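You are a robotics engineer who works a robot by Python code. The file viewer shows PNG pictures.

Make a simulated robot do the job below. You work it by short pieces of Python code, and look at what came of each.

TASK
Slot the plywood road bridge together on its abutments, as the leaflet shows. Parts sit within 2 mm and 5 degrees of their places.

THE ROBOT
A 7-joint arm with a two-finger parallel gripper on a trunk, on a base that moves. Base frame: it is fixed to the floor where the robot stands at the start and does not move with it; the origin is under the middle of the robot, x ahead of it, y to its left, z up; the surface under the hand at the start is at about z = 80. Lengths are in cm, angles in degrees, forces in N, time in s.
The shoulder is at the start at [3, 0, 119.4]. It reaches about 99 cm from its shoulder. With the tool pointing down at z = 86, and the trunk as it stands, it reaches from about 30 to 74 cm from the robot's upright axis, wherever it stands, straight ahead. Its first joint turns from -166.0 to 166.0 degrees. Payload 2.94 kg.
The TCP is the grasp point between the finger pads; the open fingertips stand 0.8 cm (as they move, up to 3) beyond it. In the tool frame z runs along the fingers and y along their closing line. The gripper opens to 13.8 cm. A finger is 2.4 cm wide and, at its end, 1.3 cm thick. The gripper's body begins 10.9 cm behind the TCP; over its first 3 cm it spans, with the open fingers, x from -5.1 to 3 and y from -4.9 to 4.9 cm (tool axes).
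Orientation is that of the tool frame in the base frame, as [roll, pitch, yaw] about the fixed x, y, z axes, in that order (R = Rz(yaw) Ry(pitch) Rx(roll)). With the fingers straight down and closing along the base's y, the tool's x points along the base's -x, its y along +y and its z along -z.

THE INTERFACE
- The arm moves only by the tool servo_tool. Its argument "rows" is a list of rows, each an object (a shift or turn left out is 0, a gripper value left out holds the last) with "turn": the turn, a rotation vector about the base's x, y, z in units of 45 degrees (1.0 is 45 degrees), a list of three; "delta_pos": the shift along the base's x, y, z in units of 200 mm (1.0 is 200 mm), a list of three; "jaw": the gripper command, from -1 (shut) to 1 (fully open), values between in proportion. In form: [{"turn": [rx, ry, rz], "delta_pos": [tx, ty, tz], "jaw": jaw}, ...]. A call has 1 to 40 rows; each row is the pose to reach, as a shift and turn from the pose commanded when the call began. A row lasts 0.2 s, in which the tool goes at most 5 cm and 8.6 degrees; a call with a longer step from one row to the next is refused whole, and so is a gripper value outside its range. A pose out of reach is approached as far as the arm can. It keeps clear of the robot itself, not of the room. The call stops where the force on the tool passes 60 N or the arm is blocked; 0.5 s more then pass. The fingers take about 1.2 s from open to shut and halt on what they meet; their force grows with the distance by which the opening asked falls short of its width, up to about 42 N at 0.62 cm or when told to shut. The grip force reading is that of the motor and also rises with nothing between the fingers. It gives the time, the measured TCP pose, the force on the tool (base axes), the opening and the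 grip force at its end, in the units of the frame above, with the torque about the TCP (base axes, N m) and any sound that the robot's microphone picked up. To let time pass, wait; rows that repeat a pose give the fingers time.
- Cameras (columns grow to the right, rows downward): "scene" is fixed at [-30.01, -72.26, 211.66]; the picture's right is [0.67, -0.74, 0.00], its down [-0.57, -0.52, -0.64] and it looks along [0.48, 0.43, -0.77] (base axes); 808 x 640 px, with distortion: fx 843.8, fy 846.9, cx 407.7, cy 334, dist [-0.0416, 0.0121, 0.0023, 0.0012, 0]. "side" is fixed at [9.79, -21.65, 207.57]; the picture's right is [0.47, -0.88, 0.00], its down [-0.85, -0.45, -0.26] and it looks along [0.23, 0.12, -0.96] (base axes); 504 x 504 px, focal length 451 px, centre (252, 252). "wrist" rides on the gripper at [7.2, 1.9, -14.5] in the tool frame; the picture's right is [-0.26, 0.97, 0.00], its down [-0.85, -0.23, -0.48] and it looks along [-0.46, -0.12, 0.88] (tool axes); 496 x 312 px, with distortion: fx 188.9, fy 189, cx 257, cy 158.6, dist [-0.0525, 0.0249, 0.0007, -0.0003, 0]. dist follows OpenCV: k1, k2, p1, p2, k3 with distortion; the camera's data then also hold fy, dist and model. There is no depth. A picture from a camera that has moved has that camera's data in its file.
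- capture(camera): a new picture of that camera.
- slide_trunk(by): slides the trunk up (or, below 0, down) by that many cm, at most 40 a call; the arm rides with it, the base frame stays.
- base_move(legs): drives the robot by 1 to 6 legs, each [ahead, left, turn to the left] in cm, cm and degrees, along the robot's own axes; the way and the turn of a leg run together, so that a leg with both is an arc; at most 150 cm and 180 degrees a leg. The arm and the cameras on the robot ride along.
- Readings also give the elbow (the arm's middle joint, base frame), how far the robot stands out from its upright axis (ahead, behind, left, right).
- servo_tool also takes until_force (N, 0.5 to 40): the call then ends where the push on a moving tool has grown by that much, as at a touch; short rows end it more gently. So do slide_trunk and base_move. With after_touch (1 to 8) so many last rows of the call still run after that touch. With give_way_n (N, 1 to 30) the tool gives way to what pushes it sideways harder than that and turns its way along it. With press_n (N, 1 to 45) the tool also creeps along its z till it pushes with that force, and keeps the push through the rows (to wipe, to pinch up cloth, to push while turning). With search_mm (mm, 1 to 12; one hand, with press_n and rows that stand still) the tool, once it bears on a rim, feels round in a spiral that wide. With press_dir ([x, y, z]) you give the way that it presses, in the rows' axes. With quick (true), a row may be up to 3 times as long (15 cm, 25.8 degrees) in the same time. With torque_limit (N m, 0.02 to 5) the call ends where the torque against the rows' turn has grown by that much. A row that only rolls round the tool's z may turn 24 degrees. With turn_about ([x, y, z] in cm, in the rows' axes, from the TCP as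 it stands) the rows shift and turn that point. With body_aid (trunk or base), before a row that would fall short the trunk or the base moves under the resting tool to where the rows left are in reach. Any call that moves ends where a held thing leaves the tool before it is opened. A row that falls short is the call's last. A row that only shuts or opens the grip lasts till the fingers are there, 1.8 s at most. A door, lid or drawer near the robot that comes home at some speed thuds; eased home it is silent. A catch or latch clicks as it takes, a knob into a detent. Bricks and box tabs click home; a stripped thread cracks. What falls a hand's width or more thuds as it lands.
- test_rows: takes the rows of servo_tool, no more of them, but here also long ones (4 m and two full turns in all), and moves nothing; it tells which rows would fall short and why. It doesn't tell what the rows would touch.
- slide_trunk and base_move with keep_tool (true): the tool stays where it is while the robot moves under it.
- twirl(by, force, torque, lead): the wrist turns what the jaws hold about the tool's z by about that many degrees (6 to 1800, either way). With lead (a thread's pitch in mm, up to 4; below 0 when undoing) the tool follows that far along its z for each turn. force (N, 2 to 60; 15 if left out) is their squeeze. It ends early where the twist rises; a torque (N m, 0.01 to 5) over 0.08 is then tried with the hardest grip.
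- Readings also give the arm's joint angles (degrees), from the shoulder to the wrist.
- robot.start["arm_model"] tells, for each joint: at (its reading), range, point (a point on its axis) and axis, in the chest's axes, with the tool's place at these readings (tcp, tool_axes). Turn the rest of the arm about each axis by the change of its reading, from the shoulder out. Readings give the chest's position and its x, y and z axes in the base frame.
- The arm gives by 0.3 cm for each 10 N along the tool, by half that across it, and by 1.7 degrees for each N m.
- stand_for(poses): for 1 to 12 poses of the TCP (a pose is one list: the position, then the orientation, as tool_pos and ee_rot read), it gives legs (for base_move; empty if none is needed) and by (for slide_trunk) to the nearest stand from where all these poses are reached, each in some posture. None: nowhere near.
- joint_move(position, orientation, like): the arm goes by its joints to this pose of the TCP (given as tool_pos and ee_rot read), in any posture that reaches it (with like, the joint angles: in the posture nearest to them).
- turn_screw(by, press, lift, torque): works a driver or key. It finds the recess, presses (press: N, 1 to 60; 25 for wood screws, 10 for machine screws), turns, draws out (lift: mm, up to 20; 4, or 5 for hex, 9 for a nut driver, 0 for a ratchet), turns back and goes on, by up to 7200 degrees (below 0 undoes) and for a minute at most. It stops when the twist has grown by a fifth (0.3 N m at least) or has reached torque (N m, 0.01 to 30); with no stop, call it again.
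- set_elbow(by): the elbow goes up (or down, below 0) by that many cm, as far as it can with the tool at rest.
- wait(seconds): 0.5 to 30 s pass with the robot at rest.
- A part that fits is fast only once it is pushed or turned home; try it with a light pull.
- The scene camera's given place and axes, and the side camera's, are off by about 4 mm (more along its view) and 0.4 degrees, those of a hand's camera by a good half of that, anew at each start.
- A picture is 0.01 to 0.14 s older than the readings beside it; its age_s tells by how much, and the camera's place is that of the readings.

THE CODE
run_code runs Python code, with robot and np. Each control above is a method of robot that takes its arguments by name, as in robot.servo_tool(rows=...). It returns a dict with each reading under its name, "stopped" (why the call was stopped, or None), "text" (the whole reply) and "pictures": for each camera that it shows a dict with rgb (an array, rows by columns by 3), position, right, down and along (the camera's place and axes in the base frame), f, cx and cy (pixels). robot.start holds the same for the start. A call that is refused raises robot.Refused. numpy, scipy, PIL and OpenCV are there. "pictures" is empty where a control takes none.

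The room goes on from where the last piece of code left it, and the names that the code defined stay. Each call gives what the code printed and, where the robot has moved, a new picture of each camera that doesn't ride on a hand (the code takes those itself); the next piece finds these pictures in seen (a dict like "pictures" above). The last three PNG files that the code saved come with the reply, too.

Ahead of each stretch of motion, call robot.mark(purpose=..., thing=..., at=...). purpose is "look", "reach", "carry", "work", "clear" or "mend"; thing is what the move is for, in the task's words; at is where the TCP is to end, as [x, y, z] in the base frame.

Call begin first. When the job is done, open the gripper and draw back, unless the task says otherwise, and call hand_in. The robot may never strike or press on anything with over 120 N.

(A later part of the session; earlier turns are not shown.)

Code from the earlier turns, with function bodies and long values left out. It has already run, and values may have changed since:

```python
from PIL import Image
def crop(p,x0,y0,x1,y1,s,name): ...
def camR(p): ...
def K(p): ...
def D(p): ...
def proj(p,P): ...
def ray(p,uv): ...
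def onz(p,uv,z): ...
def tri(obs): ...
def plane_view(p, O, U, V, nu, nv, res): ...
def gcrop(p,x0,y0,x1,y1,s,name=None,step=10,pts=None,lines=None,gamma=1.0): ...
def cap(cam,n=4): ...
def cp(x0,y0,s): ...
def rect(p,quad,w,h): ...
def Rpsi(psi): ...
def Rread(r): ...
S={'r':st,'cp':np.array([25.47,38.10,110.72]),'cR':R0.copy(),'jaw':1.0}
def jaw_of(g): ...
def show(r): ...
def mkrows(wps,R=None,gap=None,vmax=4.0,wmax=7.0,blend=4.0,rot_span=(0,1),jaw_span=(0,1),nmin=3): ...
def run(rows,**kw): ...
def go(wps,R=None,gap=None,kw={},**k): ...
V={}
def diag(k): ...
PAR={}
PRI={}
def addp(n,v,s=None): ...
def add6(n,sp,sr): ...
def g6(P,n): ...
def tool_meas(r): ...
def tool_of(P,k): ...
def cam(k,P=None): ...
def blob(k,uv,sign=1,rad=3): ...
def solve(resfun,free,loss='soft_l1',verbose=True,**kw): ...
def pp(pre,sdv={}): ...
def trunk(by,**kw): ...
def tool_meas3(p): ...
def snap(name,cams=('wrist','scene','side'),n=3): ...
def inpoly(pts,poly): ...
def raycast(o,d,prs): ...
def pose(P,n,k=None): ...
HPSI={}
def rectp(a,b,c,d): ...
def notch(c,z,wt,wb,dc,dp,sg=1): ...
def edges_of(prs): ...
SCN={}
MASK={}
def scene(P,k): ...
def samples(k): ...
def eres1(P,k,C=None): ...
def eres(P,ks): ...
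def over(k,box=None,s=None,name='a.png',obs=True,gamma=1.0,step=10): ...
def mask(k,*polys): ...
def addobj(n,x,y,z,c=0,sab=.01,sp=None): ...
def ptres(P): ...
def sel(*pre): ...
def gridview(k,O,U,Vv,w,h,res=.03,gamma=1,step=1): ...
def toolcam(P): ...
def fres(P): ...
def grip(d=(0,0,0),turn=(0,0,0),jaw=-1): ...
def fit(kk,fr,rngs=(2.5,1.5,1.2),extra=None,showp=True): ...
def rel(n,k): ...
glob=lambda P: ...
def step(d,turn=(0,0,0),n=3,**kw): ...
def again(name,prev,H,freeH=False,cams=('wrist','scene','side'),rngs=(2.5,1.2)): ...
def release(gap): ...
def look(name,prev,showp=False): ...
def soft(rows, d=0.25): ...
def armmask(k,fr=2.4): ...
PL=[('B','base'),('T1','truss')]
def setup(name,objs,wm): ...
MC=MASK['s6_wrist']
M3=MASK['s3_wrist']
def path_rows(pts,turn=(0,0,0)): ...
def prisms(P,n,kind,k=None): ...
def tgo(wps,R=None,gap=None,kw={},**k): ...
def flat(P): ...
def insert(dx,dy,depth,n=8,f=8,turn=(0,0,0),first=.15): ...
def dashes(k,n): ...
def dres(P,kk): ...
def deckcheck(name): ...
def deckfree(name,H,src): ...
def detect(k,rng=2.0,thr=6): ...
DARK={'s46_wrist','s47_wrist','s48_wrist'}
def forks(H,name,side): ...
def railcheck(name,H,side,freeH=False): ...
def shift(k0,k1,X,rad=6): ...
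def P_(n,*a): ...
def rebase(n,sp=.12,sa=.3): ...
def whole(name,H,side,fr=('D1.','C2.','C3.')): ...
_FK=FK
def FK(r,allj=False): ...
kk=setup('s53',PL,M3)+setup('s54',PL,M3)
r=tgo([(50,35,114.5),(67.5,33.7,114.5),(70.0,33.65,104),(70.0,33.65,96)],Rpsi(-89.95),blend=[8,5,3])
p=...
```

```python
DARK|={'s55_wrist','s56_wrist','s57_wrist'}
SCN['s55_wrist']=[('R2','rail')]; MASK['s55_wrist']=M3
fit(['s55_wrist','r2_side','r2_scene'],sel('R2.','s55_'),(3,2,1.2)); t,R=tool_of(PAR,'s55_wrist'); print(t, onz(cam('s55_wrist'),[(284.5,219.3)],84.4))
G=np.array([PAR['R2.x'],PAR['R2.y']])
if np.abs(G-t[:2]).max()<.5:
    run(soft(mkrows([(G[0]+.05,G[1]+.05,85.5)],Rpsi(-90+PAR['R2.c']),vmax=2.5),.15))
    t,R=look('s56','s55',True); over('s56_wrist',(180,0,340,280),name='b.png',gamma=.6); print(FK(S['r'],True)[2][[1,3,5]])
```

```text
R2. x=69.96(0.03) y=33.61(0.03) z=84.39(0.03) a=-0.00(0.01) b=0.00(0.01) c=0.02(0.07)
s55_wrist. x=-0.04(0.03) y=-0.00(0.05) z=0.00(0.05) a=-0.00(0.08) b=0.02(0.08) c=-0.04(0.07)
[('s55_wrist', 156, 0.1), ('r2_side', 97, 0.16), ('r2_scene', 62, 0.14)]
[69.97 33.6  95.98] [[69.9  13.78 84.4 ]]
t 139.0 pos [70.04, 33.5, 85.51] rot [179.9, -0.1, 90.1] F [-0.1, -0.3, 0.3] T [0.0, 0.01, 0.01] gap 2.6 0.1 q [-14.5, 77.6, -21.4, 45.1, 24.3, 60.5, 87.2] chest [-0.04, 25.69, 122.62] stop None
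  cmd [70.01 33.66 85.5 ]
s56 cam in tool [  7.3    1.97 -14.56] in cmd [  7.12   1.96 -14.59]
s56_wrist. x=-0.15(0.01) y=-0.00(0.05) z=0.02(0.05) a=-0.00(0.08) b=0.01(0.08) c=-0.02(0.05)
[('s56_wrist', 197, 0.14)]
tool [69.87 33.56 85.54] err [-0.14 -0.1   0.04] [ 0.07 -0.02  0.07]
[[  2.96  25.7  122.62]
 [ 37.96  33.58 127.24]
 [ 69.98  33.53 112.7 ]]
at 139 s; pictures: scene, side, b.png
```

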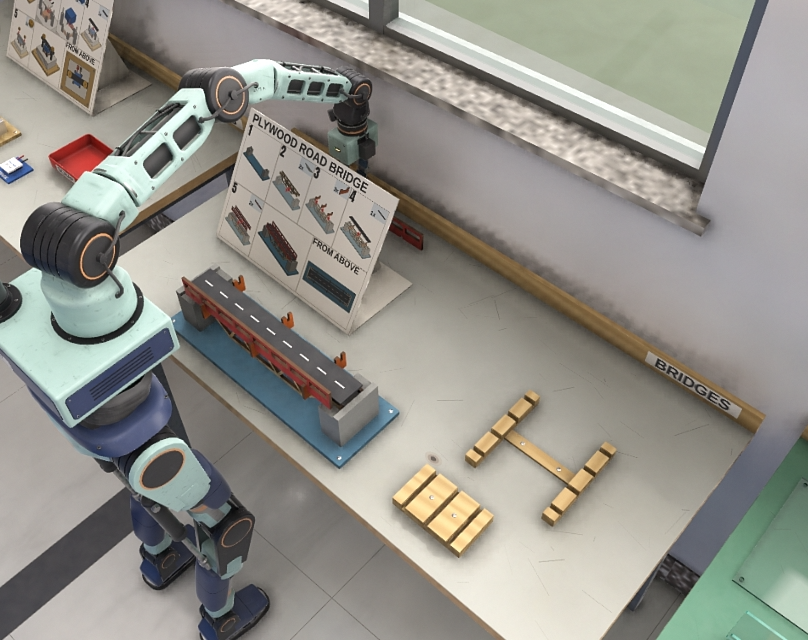

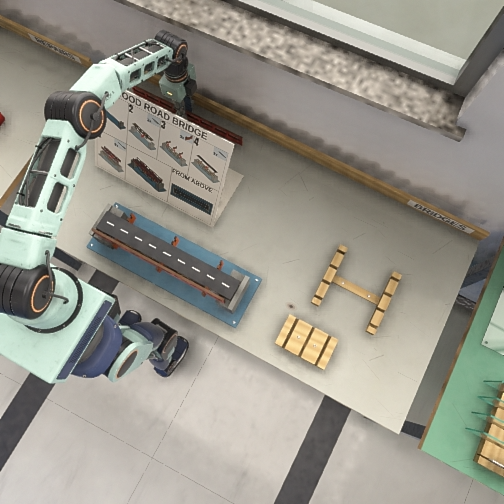

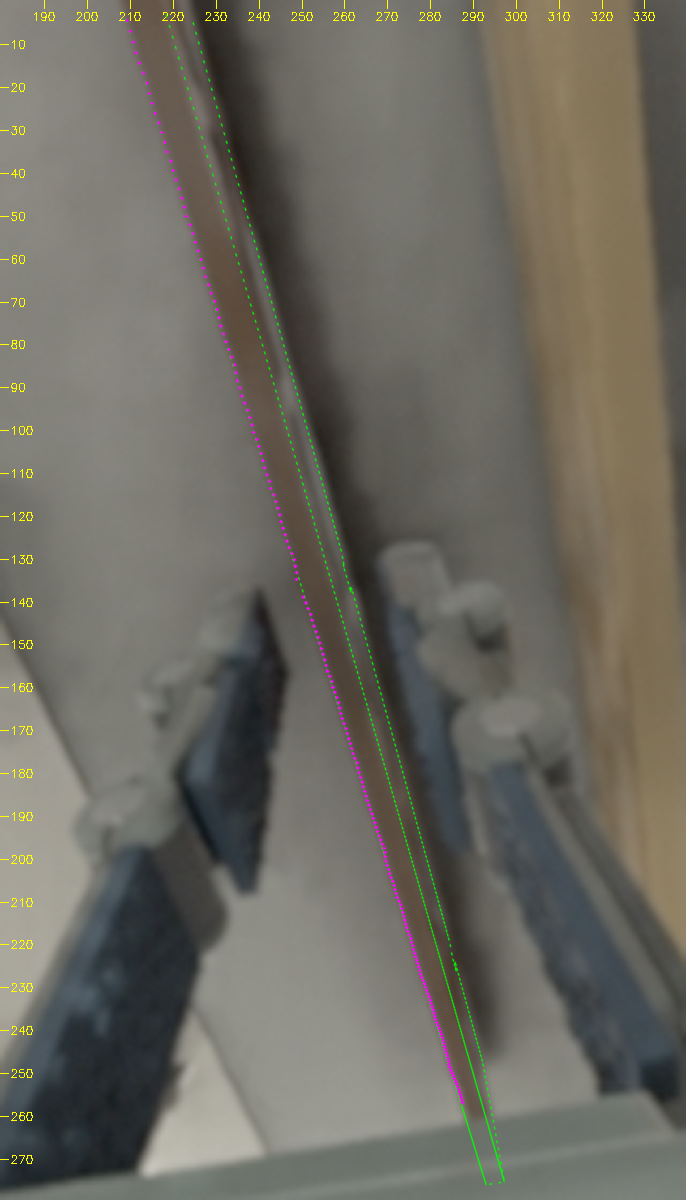

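```python
grip((.07,.04,0))
snap('s57',('wrist',))
if .5<S['r']['finger_gap']<.7:
    robot.mark(purpose='carry',thing='second railing',at=[30.98,13.0,95.6])
    c=S['cp']; W_=[(c[0]-.05,c[1],104),(66.5,33,116.8),(49,30,116.8),(31.0,13.03,103)]
    t=robot.test_rows(rows=mkrows(W_+[(31.0,13.03,95)],Rpsi(-90.0),blend=[4,5,6,3])); print(t['text'])
    if 'every row' in t['text']:
        r=tgo(W_+[(31.0,13.03,98.3)],Rpsi(-90.0),blend=[4,5,6,3],vmax=3.6)
        if r:
            p=snap('s58'); diag('s58_wrist')
            HPSI['H13']=-90; addobj('H13',0,.1,-1.15,0,sab=.3,sp=.12); PRI['H13.c']=(0,.1); PRI['H13.x']=(0,.02); PRI['H13.z']=(-1.15,.06)
            kk=setup('s58',PL+[('H13','rail')],MC); dashes(kk[0],'D1')
            fit(kk,sel('H13.','s58_'),extra=lambda P:dres(P,kk[:1])); rel('H13','s58_wrist'); forks('H13','s58',1)
            over('s58_wrist',(120,0,340,280),name='a.png',gamma=.8); over('s58_scene',(195,240,395,440),name='b.png',gamma=.8)
```

```text
t 140.8 pos [70.04, 33.61, 85.37] rot [179.9, -0.1, 90.1] F [0.5, -0.3, 0.7] T [-0.02, 0.02, -0.02] gap 0.61 41.3 q [-14.4, 77.9, -21.4, 44.6, 24.3, 60.7, 87.4] chest [-0.03, 25.69, 122.62] stop None
  cmd [70.08 33.7  85.5 ]
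s57 cam in tool [  7.11   1.91 -14.65] in cmd [  7.     1.83 -14.54]
every row is in reach
26 every row is in reach
t 146.5 pos [30.8, 12.93, 98.18] rot [-179.9, 0.1, 90.1] F [0.1, -0.4, -0.8] T [-0.01, -0.02, 0.02] gap 0.61 41.2 q [-5.9, 19.4, -32.9, 139.9, 24.2, 25.6, 42.5] chest [-0.04, 25.69, 122.61] stop None
  cmd [31.   13.03 98.3 ]
s58 cam in tool [  7.21   1.99 -14.54] in cmd [  7.14   1.8  -14.4 ]
s58_wrist FK [30.85 12.98 98.22] read [30.8, 12.93, 98.18] cmd [31.   13.03 98.3 ] fromcam [30.89 12.91 98.23] | rot err FK [-0.19  0.07  0.12] read [-0.1  0.1  0.1] cam [-0.21  0.07  0.05]
H13. x=-0.03(0.01) y=-0.09(0.02) z=-1.02(0.03) a=0.27(0.09) b=1.04(0.13) c=0.05(0.03)
s58_wrist. x=0.02(0.01) y=0.07(0.01) z=-0.04(0.01) a=-0.23(0.05) b=0.20(0.06) c=0.11(0.03)
[('s58_wrist', 622, 0.39), ('s58_scene', 1144, 0.15), ('s58_side', 453, 0.15)]
H13 world [30.82 12.93 97.14] rel B [ 3.94 -0.11  8.18] rot [-0.12  1.32  0.21]
fork minus rail (x, y, depth in): [[0.36, 0.22, -0.82], [0.28, 0.19, -0.83], [0.21, 0.09, -0.84]]
at 146 s; pictures: scene, side, a.png, b.png
```

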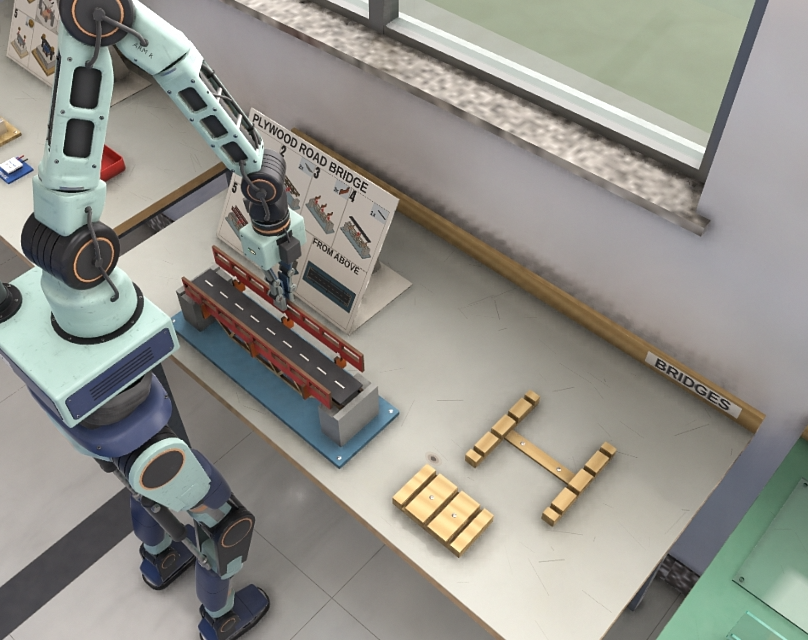

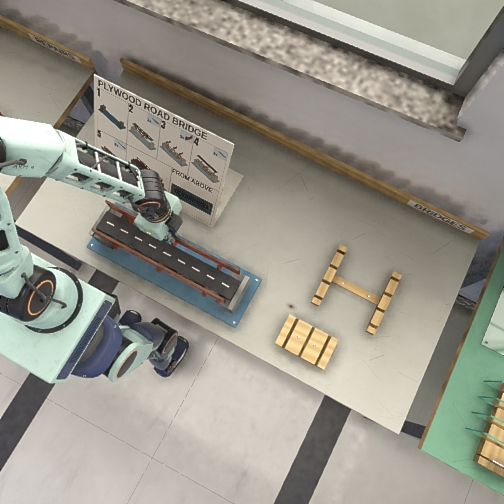

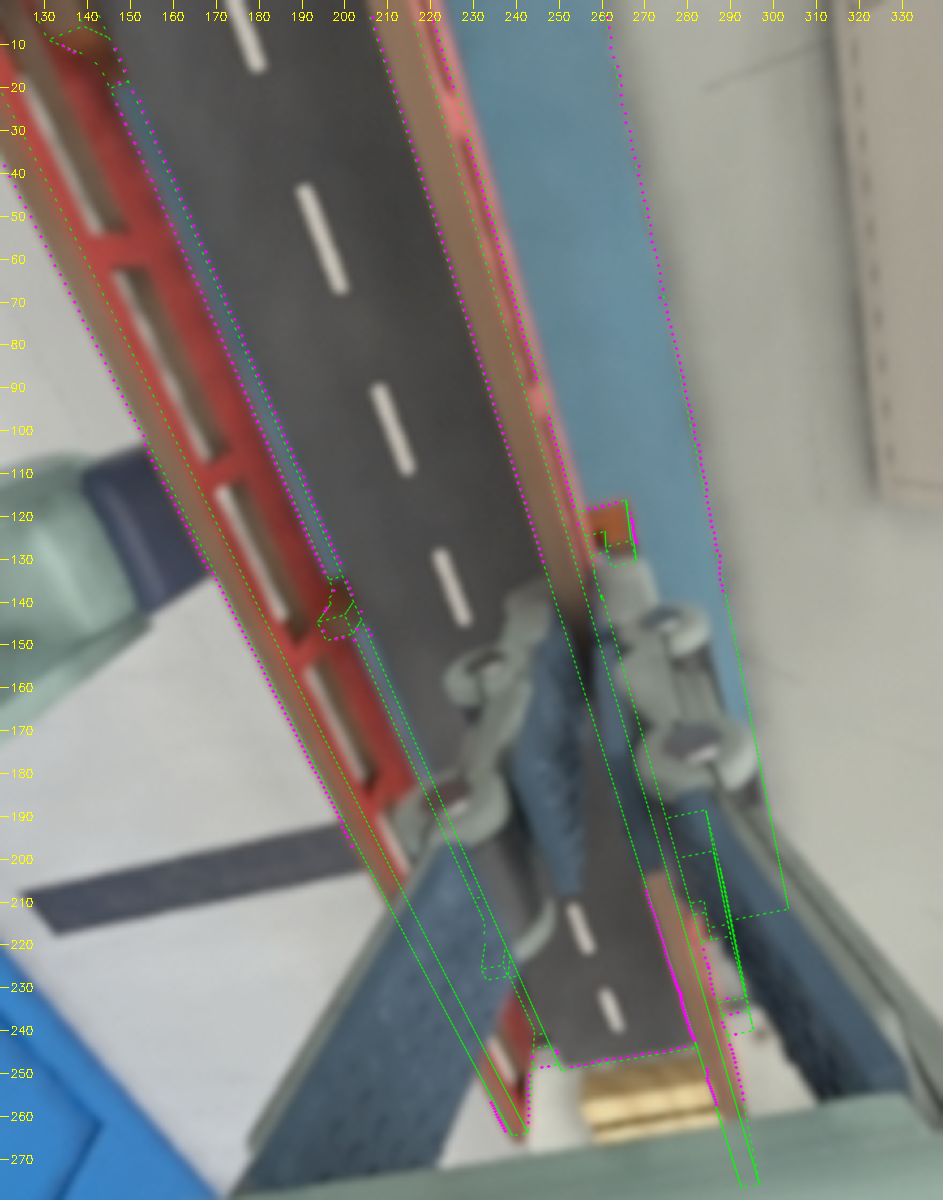

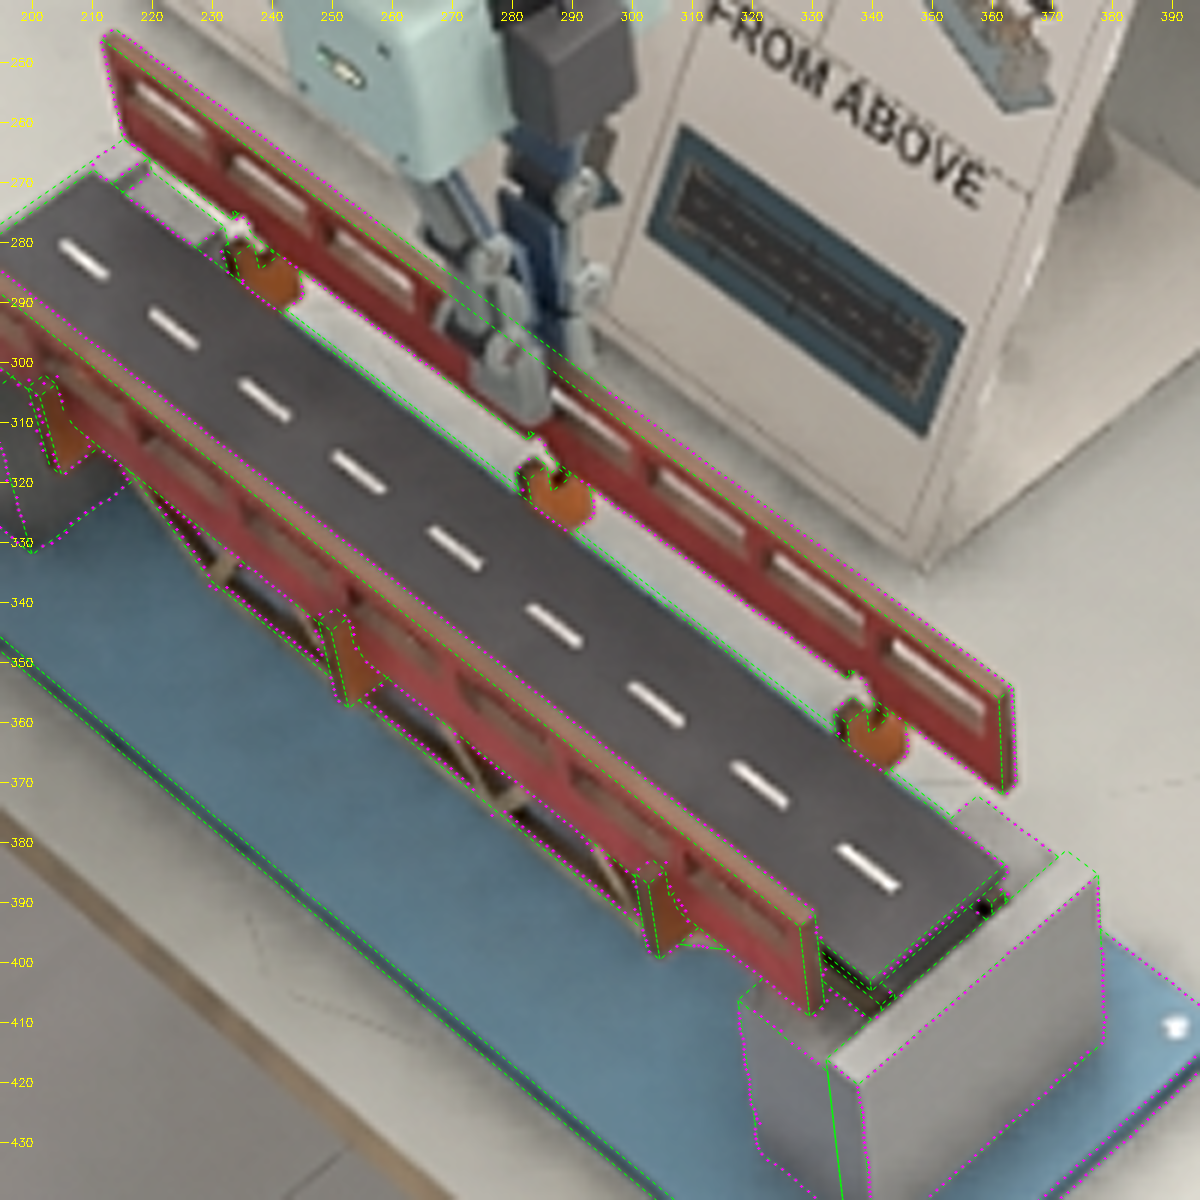

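```python
addp('H13.b',-.25,.1); PAR['H13.x']=0
kall=kk+['s53_wrist','s54_wrist','s54_scene','s54_side']; kd=['s58_wrist','s53_wrist','s54_wrist','s54_scene','s54_side']
fit(kall,sel('H13.','s58_','s53_','s54_','N1.','D1.','C1.','C2.','C3.','rail.h'),(1.2,1.2),extra=lambda P:dres(P,kd)); rel('H13','s58_wrist'); e=forks('H13','s58',1)
for n in('N1','D1','C1','C2','C3'): rel(n,None)
over('s58_wrist',(120,0,340,280),name='a.png',gamma=.8);
```

```text
C1. x=26.90(0.01) y=27.07(0.01) z=90.51(0.02) a=-0.09(0.31) b=0.38(0.24) c=0.96(0.15)
C2. x=26.89(0.01) y=13.07(0.01) z=90.51(0.02) a=-0.30(0.26) b=0.02(0.19) c=0.44(0.11)
C3. x=26.88(0.01) y=-0.96(0.02) z=90.53(0.03) a=-0.15(0.28) b=0.41(0.27) c=-0.18(0.14)
D1. x=26.84(0.01) y=13.05(0.01) z=90.96(0.01) a=-0.11(0.05) b=0.10(0.25) c=0.02(0.03)
H13. x=-0.03(0.01) y=-0.04(0.02) z=-1.08(0.03) a=0.08(0.09) b=-0.32(0.08) c=-0.17(0.03)
N1. x=22.81(0.01) y=13.03(0.02) z=94.44(0.02) a=0.12(0.06) b=-0.02(0.12) c=0.03(0.02)
rail. l=19.97 h=4.56(0.02) t=0.60 nw=0.51 nb=0.35 nd=0.58
s53_wrist. x=-0.03(0.02) y=0.05(0.03) z=-0.02(0.04) a=0.04(0.06) b=-0.04(0.05) c=0.09(0.04)
s54_wrist. x=0.01(0.03) y=-0.03(0.03) z=-0.03(0.04) a=0.06(0.05) b=-0.04(0.06) c=0.01(0.04)
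s58_wrist. x=-0.01(0.01) y=0.07(0.02) z=-0.01(0.02) a=-0.15(0.05) b=0.09(0.06) c=0.21(0.03)
[('s58_wrist', 645, 0.22), ('s58_scene', 1139, 0.15), ('s58_side', 455, 0.07), ('s53_wrist', 533, 0.23), ('s54_wrist', 377, 0.19), ('s54_scene', 978, 0.15), ('s54_side', 493, 0.06)]
H13 world [30.8  12.98 97.11] rel B [ 3.91 -0.06  8.16] rot [-0.23 -0.15  0.09]
fork minus rail (x, y, depth in): [[0.22, 0.18, -0.67], [0.17, 0.15, -0.7], [0.14, 0.07, -0.76]]
N1 world [22.81 13.03 94.44] rel B [-4.07 -0.    5.49] rot [ 0.12 -0.02 -0.03]
D1 world [26.84 13.05 90.96] rel B [-0.05  0.01  2.  ] rot [-0.12  0.1  -0.04]
C1 world [26.9  27.07 90.51] rel B [ 0.02 14.03  1.55] rot [-0.09  0.38  0.91]
C2 world [26.89 13.07 90.51] rel B [0.   0.04 1.55] rot [-0.3   0.02  0.39]
C3 world [26.88 -0.96 90.53] rel B [ -0.02 -14.     1.57] rot [-0.15  0.41 -0.23]
at 146 s; pictures: a.png
```

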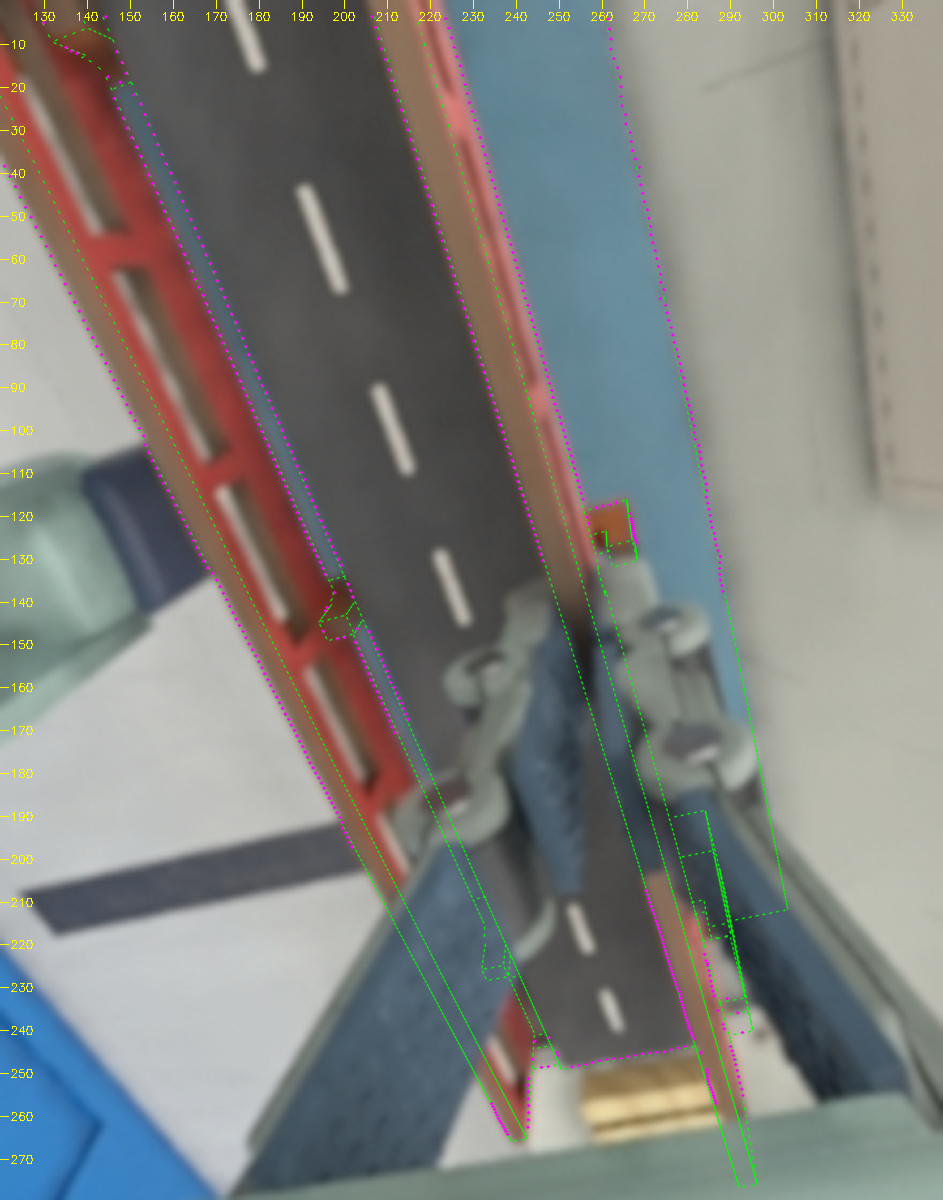

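```python
r=run(path_rows([(.11,.07,-.2),(.11,.07,-.45)]))
e=railcheck('s59','H13',1)
if np.abs(e[:,0]).max()<.1 and abs(e[:,1].mean())<.12:
    dx=float(e[:,0].mean()*.4); dy=float((e[:,1].mean()-.03)*.4)
    r=run(path_rows([(dx,dy,-z) for z in(.1,.3,.55,.85,1.15,1.45,1.75,2.0,2.2,2.4,2.6,2.8)]),until_force=5)
    whole('s60','H13',1); gcrop(V['s60_scene'],175,240,395,440,6,'a.png',gamma=.8)
```

```text
t 147.3 pos [31.09, 12.95, 97.77] rot [-179.9, 0.1, 90.1] F [0.5, -0.6, -0.7] T [0.01, 0.04, 0.0] gap 0.61 41.5 q [-5.3, 20.3, -32.0, 139.6, 25.2, 25.1, 41.9] chest [-0.02, 25.68, 122.61] stop None
  cmd [31.11 13.1  97.85]
s59 cam in tool [  7.22   1.9  -14.67] in cmd [  7.1    1.89 -14.57]
s59_wrist. x=-0.02(0.01) y=0.05(0.01) z=-0.05(0.01) a=-0.13(0.03) b=0.06(0.05) c=0.17(0.02)
[('s59_wrist', 540, 0.23), ('s59_scene', 1146, 0.15), ('s59_side', 375, 0.05)]
H13 world [31.04 12.99 96.69] rel B [ 4.16 -0.04  7.73] rot [-0.22 -0.14  0.06]
fork minus rail (x, y, depth in): [[-0.02, 0.16, -0.24], [-0.07, 0.13, -0.27], [-0.09, 0.05, -0.33]]
clock: 150.2
tool_pos: [31.03, 13.07, 95.42]
ee_rot: [-179.9, 0.0, 90.1]
wrist_force: [0.0, -0.3, 1.2]
wrist_torque: [0.07, -0.03, 0.01]
finger_gap: 0.61
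finger_force: 41.4
joint angles: [-0.6, 24.0, -26.9, 139.8, 30.3, 21.3, 37.2]
elbow: [20.57, 24.07, 154.36]
joints allow a turn about the tool's z of: [170.0, -300.0]
trunk travel left (down, up): [-44.6, 0.8]
robot x, y, heading: [0.13, 25.58, 0.1]
stands out: [36.3, 28.3, 28.3, 28.3]
chest position: [-0.04, 25.69, 122.61]
chest axes: [[1.0, 0.0031, 0.0], [-0.0031, 1.0, 0.0], [0.0, 0.0, 1.0]]
stopped in row 12: the force on the tool changed by as much as was asked; the commanded pose now lies on the row's line, as far along as the tool got
t 150.2 pos [31.03, 13.07, 95.42] rot [-179.9, 0.0, 90.1] F [0.0, -0.3, 1.2] T [0.07, -0.03, 0.01] gap 0.61 41.4 q [-0.6, 24.0, -26.9, 139.8, 30.3, 21.3, 37.2] chest [-0.04, 25.69, 122.61] stop stopped in row 12: the force on the tool changed by as much as was asked; the commanded pose now lies on the row's line, as far along as the tool got
  cmd [31.03 13.07 95.42]
s60 cam in tool [  7.1    2.02 -14.69] in cmd [  7.1    2.02 -14.69]
C2. x=26.87(0.02) y=13.07(0.02) z=90.52(0.03) a=-0.37(0.40) b=0.15(0.35) c=0.40(0.21)
C3. x=26.91(0.02) y=-0.91(0.02) z=90.52(0.03) a=-0.55(0.39) b=-0.27(0.37) c=-0.10(0.26)
D1. x=26.86(0.01) y=13.04(0.01) z=90.98(0.02) a=-0.13(0.06) b=0.05(0.27) c=0.15(0.04)
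s60_wrist. x=-0.01(0.01) y=0.08(0.01) z=0.00(0.01) a=-0.12(0.04) b=0.13(0.06) c=0.12(0.02)
[('s60_wrist', 410, 0.16), ('s60_scene', 1046, 0.15), ('s60_side', 461, 0.12)]
D1 world [26.86 13.04 90.98] rel B [-0.03  0.01  2.02] rot [-0.13  0.05  0.1 ]
C2 world [26.87 13.07 90.52] rel B [-0.02  0.03  1.57] rot [-0.37  0.15  0.35]
C3 world [26.91 -0.91 90.52] rel B [  0.01 -13.94   1.56] rot [-0.55 -0.27 -0.15]
H13 world [31.04 13.11 94.42] rel B [4.15 0.07 5.46] rot [-0.06 -0.12  0.02]
fork minus rail (x, y, depth in): [[-0.02, 0.03, 1.99], [-0.07, -0.0, 2.0], [-0.06, -0.01, 2.01]]
at 150 s; pictures: scene, side, a.png
```

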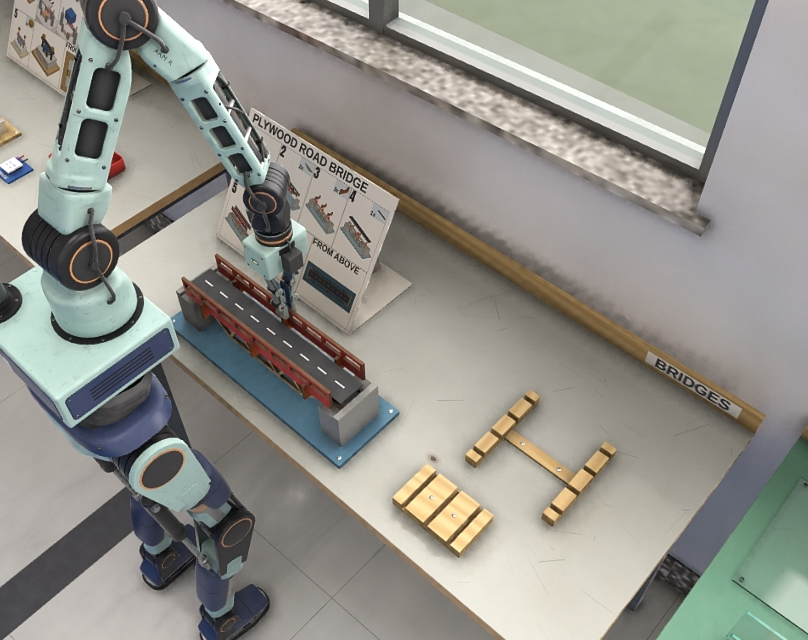

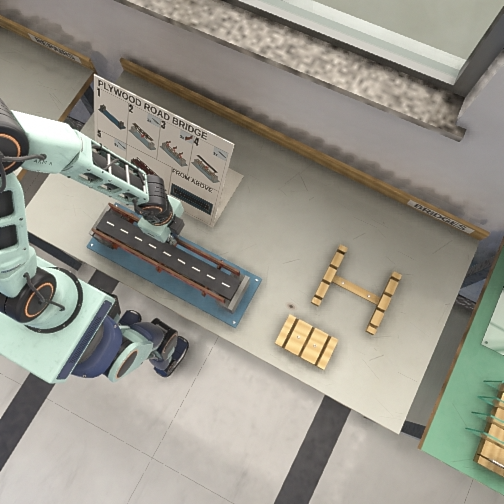

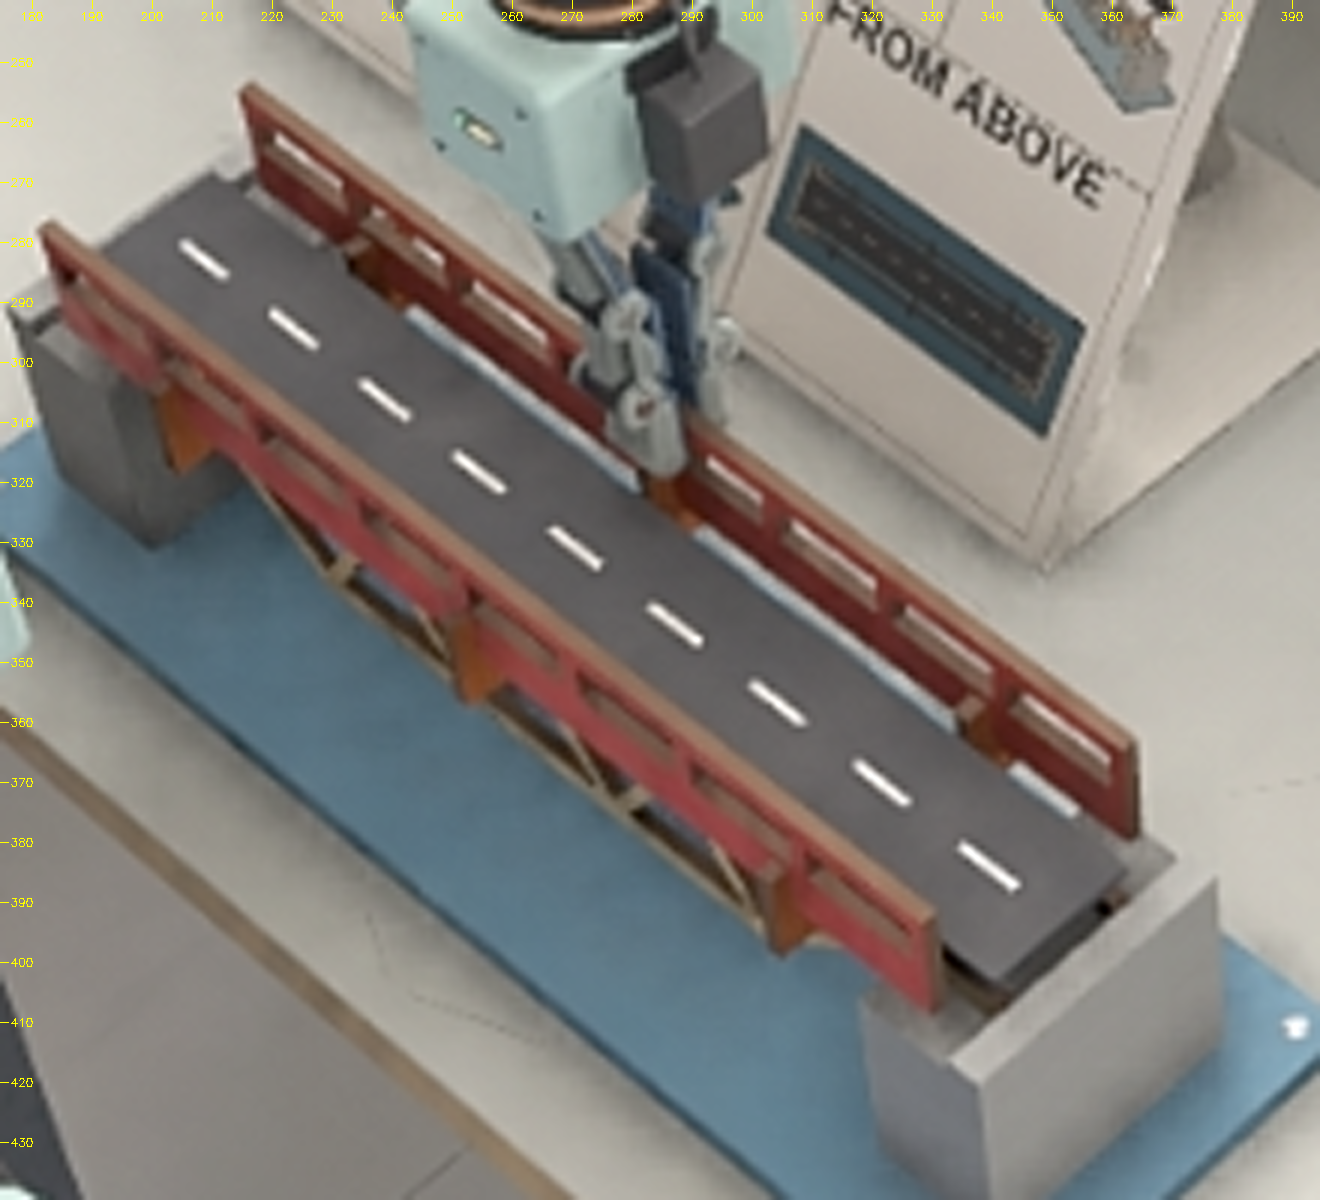

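```python
robot.mark(purpose='clear',thing='second railing',at=[31,13.1,113])
release(2.6)
r=tgo([(31.03,13.07,113)],Rpsi(-90),gap=13.8,jaw_span=(.3,1),vmax=3)
snap('s61')
addobj('N2',31.02,13.1,94.43,0,sab=.6); PL.append(('N2','rail'))
kk=setup('s61',PL,MASK['s1_wrist'])
for n in('D1','C1','C2','C3','T1','T2','N1'): rebase(n,sa=.5 if n[0]=='C' else .3)
for it in range(2):
    for k in kk: dashes(k,'D1')
    fit(kk,sel('s61_','N1.','N2.','D1.','C1.','C2.','C3.','T2.'),(2,) if it==0 else (1.2,),extra=lambda P:dres(P,kk),showp=False)
for n in('T1','T2','C1','C2','C3','D1','N1','N2'): rel(n,None)
gcrop(V['s61_wrist'],120,0,380,230,5,'a.png',gamma=.85); gcrop(V['s61_scene'],160,235,410,475,5,'b.png')
for nm,X in(('leaflet TR',(55,11,103)),('leaflet B',(45,14,85)),('rack',(44.9,-33,80.4)),('holder',(24.9,-31,82)),('plate',(33.8,-10.7,81))): print(nm,shift('s54_scene','s61_scene',np.array(X,float)), shift('s0_scene','s61_scene',np.array(X,float)))
```

```text
t 151.5 pos [30.99, 13.17, 95.56] rot [-179.9, -0.1, 90.2] F [-0.2, 0.4, 0.8] T [0.02, 0.03, 0.01] gap 2.6 0.1 q [-0.6, 23.9, -26.9, 140.0, 30.4, 21.2, 37.1] chest [-0.04, 25.69, 122.61] stop None
  cmd [31.03 13.07 95.42]
10 every row is in reach
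t 154.0 pos [31.1, 12.99, 112.94] rot [-179.8, 0.0, 89.9] F [0.2, 0.0, -0.1] T [0.0, -0.01, -0.04] gap 13.82 0.0 q [-18.5, -5.2, -41.0, 131.3, -4.3, 52.9, 70.3] chest [-0.04, 25.69, 122.61] stop None
  cmd [ 31.03  13.07 113.  ]
s61 cam in tool [  7.11   1.73 -14.56] in cmd [  7.03   1.86 -14.49]
T1 world [29.26 13.1  89.72] rel B [2.37 0.07 0.77] rot [-0.01  0.55 -0.  ]
T2 world [24.73 13.09 89.62] rel B [-2.16  0.06  0.67] rot [-0.05 -0.13  0.01]
C1 world [26.86 27.07 90.53] rel B [-0.02 14.04  1.57] rot [-0.14  0.53  0.84]
C2 world [26.88 13.06 90.54] rel B [-0.    0.03  1.58] rot [-0.52  0.25  0.36]
C3 world [26.87 -0.91 90.55] rel B [ -0.03 -13.95   1.59] rot [-0.65 -0.47 -0.03]
D1 world [26.86 13.03 91.01] rel B [-0.03 -0.    2.05] rot [-0.18  0.22  0.09]
N1 world [22.82 13.   94.45] rel B [-4.07 -0.03  5.49] rot [0.06 0.14 0.06]
N2 world [31.06 13.16 94.37] rel B [4.17 0.12 5.41] rot [-0.   -0.46  0.08]
leaflet TR [ 0. -0.  0.] [-0. -0.  0.]
leaflet B [-0.   -0.01 -0.  ] [-0. -0.  0.]
rack [ 0.   -0.01  0.  ] [ 0.02 -0.01  0.  ]
holder [ 0. -0.  0.] [-0.21  0.01  0.  ]
plate [-0. -0.  0.] [ 0. -0.  0.]
at 154 s; pictures: scene, side, a.png, b.png
```

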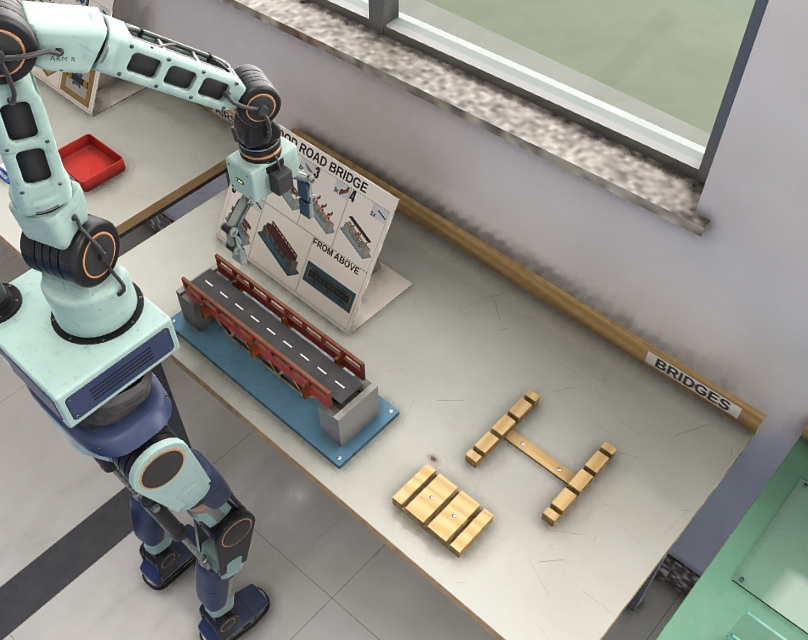

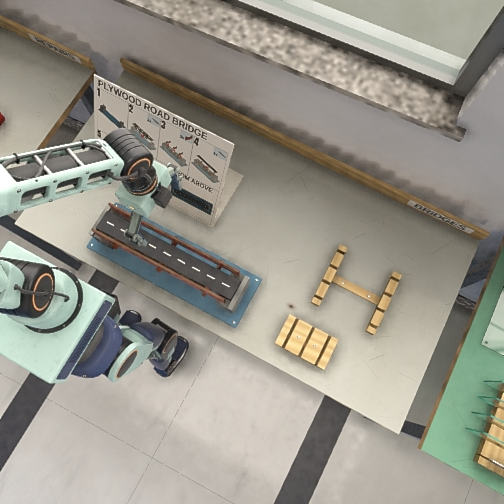

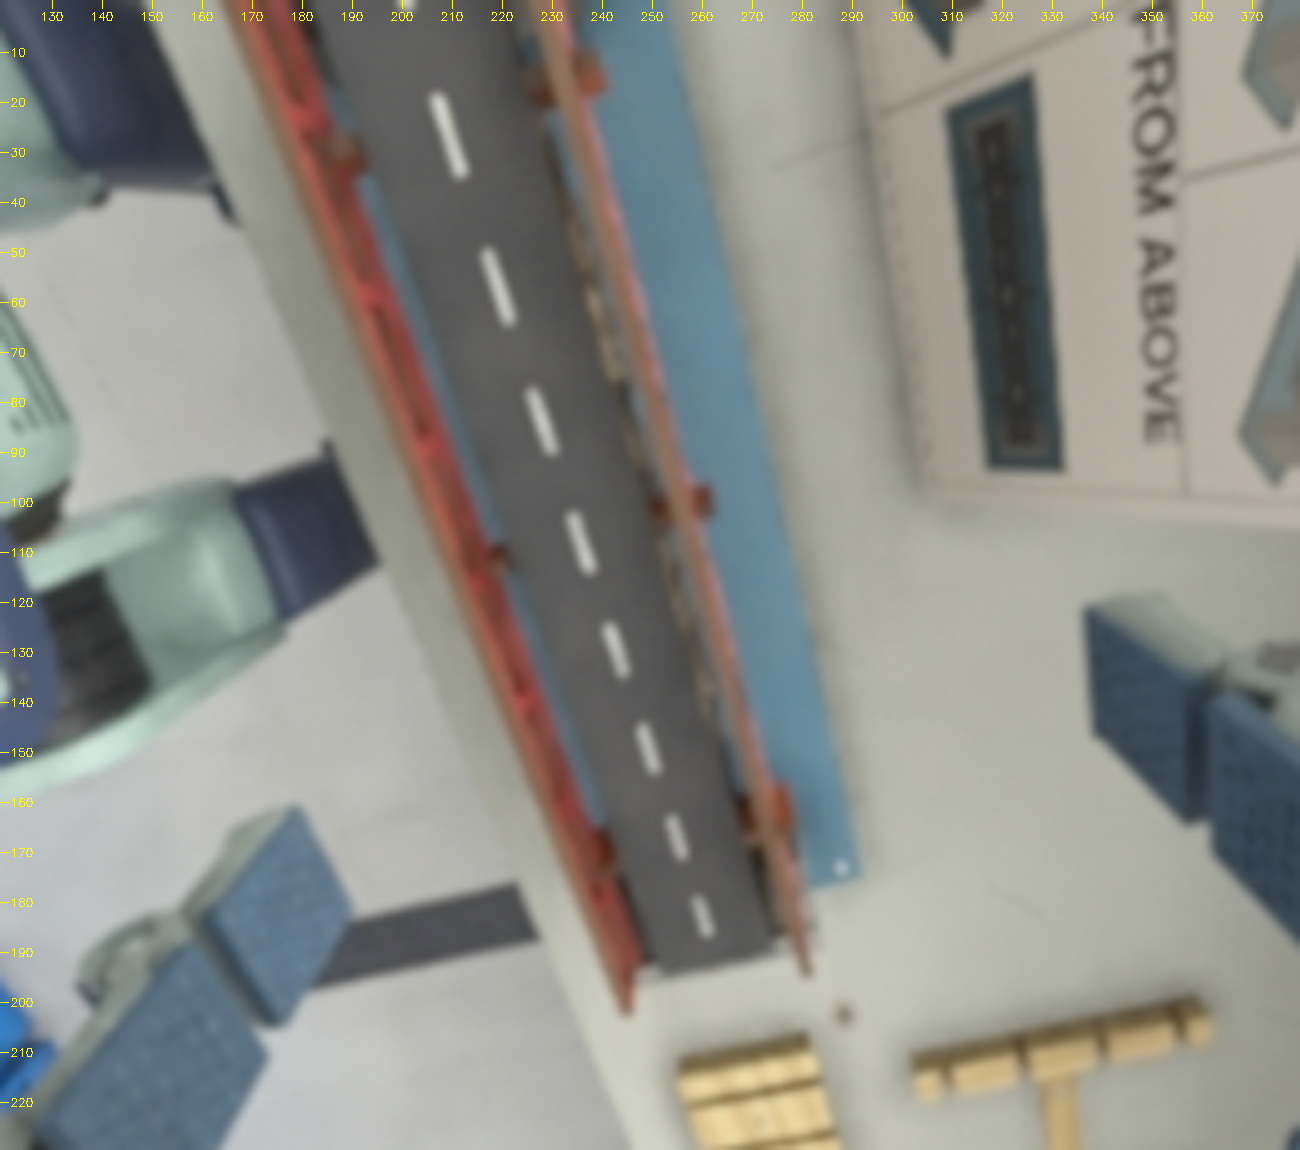

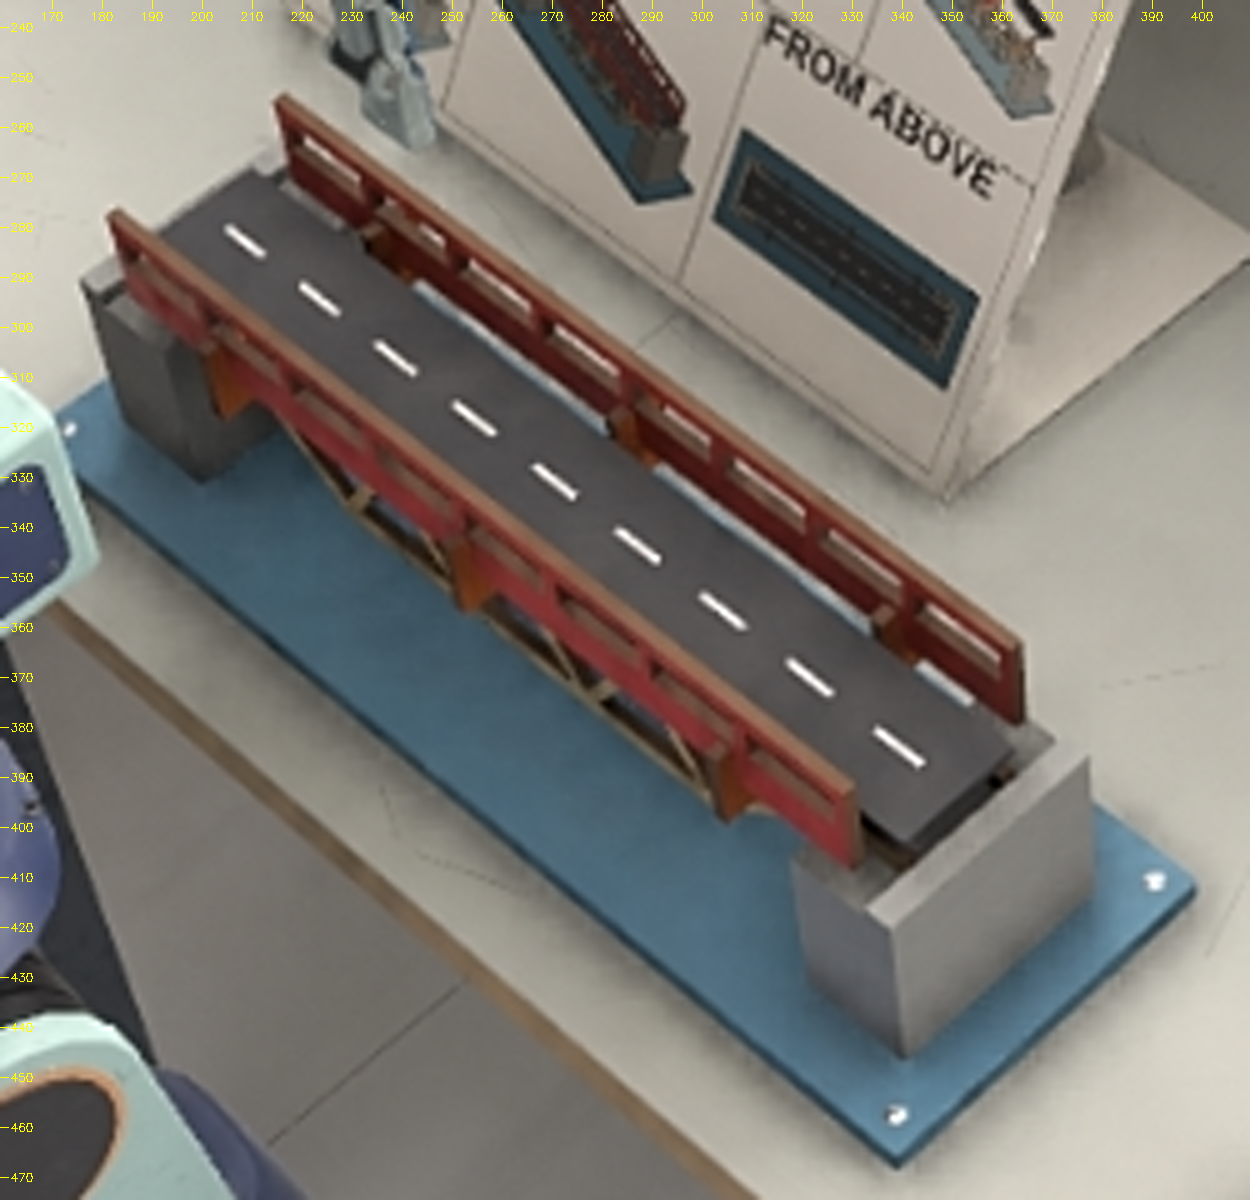

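```python
for k0 in('s17_scene','s28_scene','s45_scene'):
    print(k0,[np.round(shift(k0,'s61_scene',P_('T2',-.3,y,-6.0),3)[:2],2).tolist() for y in(10.4,3.5,-3.5)])
ims=[gridview(k,(24.25,28,88),(0,-1,0),(0,0,-1),30,7,.022,gamma=.7) for k in('s17_scene','s45_scene','s61_scene')]
Image.fromarray(np.vstack(ims)).save('a.png')
for k in('s17_scene','s45_scene','s61_scene'):
    o=[]
    for y in(20,13,6):
        im=plane_view(cam(k),(24.25,y+1,85),(0,-1,0),(0,0,-1),100,175,.02).astype(float).mean(1); c=im[:,2]/im.sum(1)
        lo=c.argmin(); mid=(c[lo]+c[-10:].mean())/2; j=lo+np.argmax(c[lo:]>mid); o.append(round(85-j*.02,2))
    print(k,'lower edge z',o)
PRI['N2.z']=(94.44,.015)
fit(kk,sel('N2.'),(1.2,)); rel('N2',None); forks('N2',None,1); forks('N1',None,-1);
```

```text
s17_scene [[-0.07, 0.04], [-0.08, 0.73], [-0.04, 0.14]]
s28_scene [[0.01, -0.08], [0.07, -0.15], [0.04, -0.01]]
s45_scene [[-0.04, 0.03], [-0.07, -0.14], [-0.01, 0.06]]
s17_scene lower edge z [np.float64(82.84), np.float64(82.82), np.float64(82.86)]
s45_scene lower edge z [np.float64(82.84), np.float64(82.78), np.float64(82.86)]
s61_scene lower edge z [np.float64(82.9), np.float64(83.06), np.float64(82.88)]
N2. x=31.04(0.01) y=13.14(0.02) z=94.43(0.01) a=-0.01(0.10) b=-0.47(0.18) c=0.12(0.03)
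[('s61_wrist', 512, 0.15), ('s61_scene', 1052, 0.15), ('s61_side', 554, 0.07)]
N2 world [31.04 13.14 94.43] rel B [4.16 0.1  5.47] rot [-0.02 -0.47  0.06]
fork minus rail (x, y, depth in): [[-0.07, -0.0, 1.97], [-0.08, -0.05, 2.0], [-0.14, -0.05, 2.06]]
fork minus rail (x, y, depth in): [[-0.01, 0.0, 2.01], [-0.02, 0.02, 2.02], [-0.08, 0.08, 1.99]]
at 154 s; pictures: a.png
```

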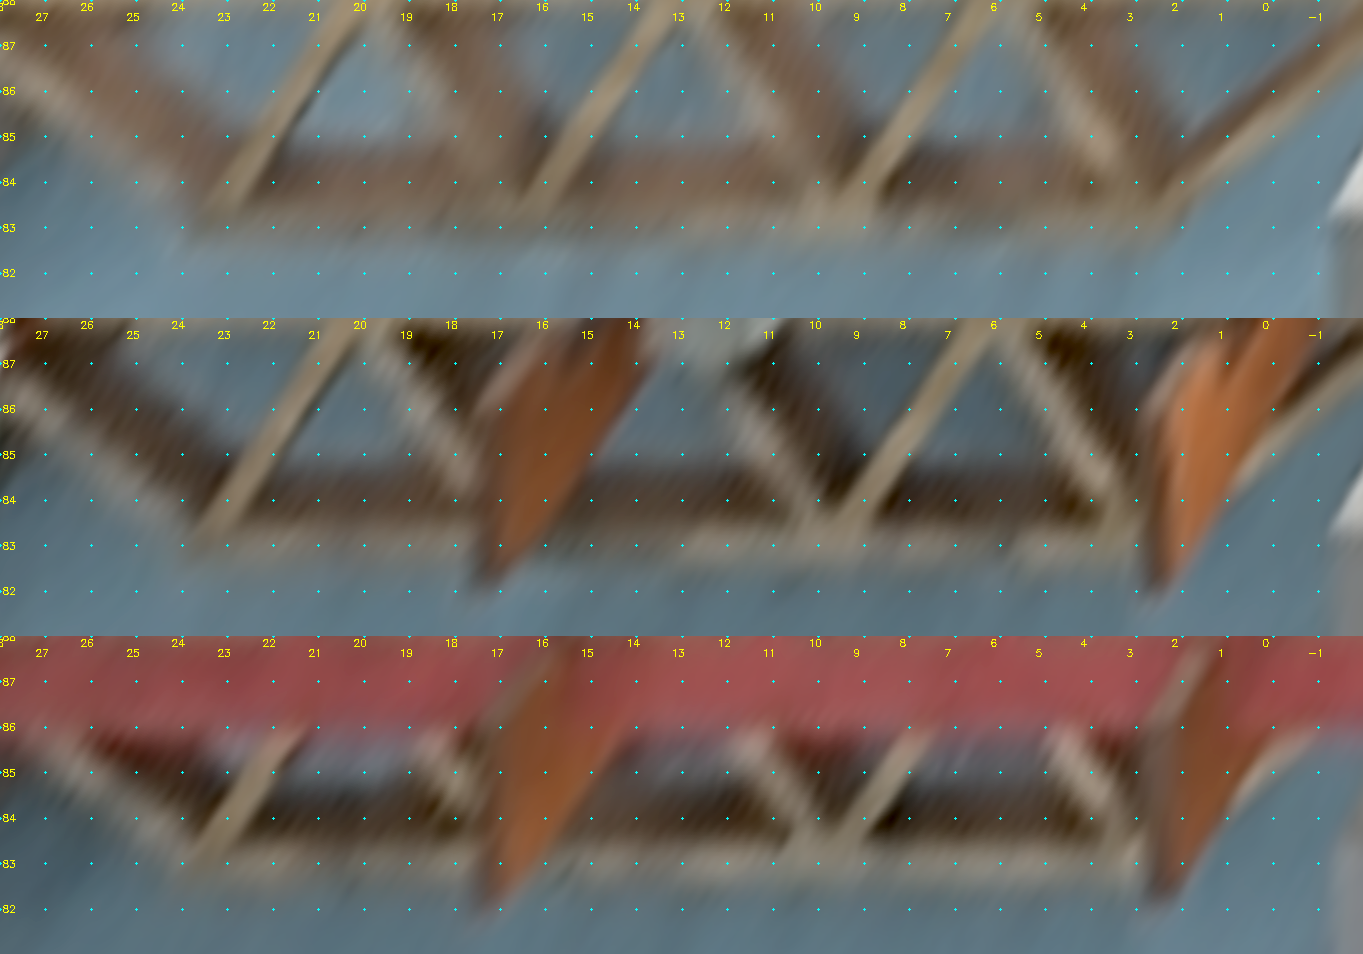

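Request:
hand_in()

```text
Handed in.
```

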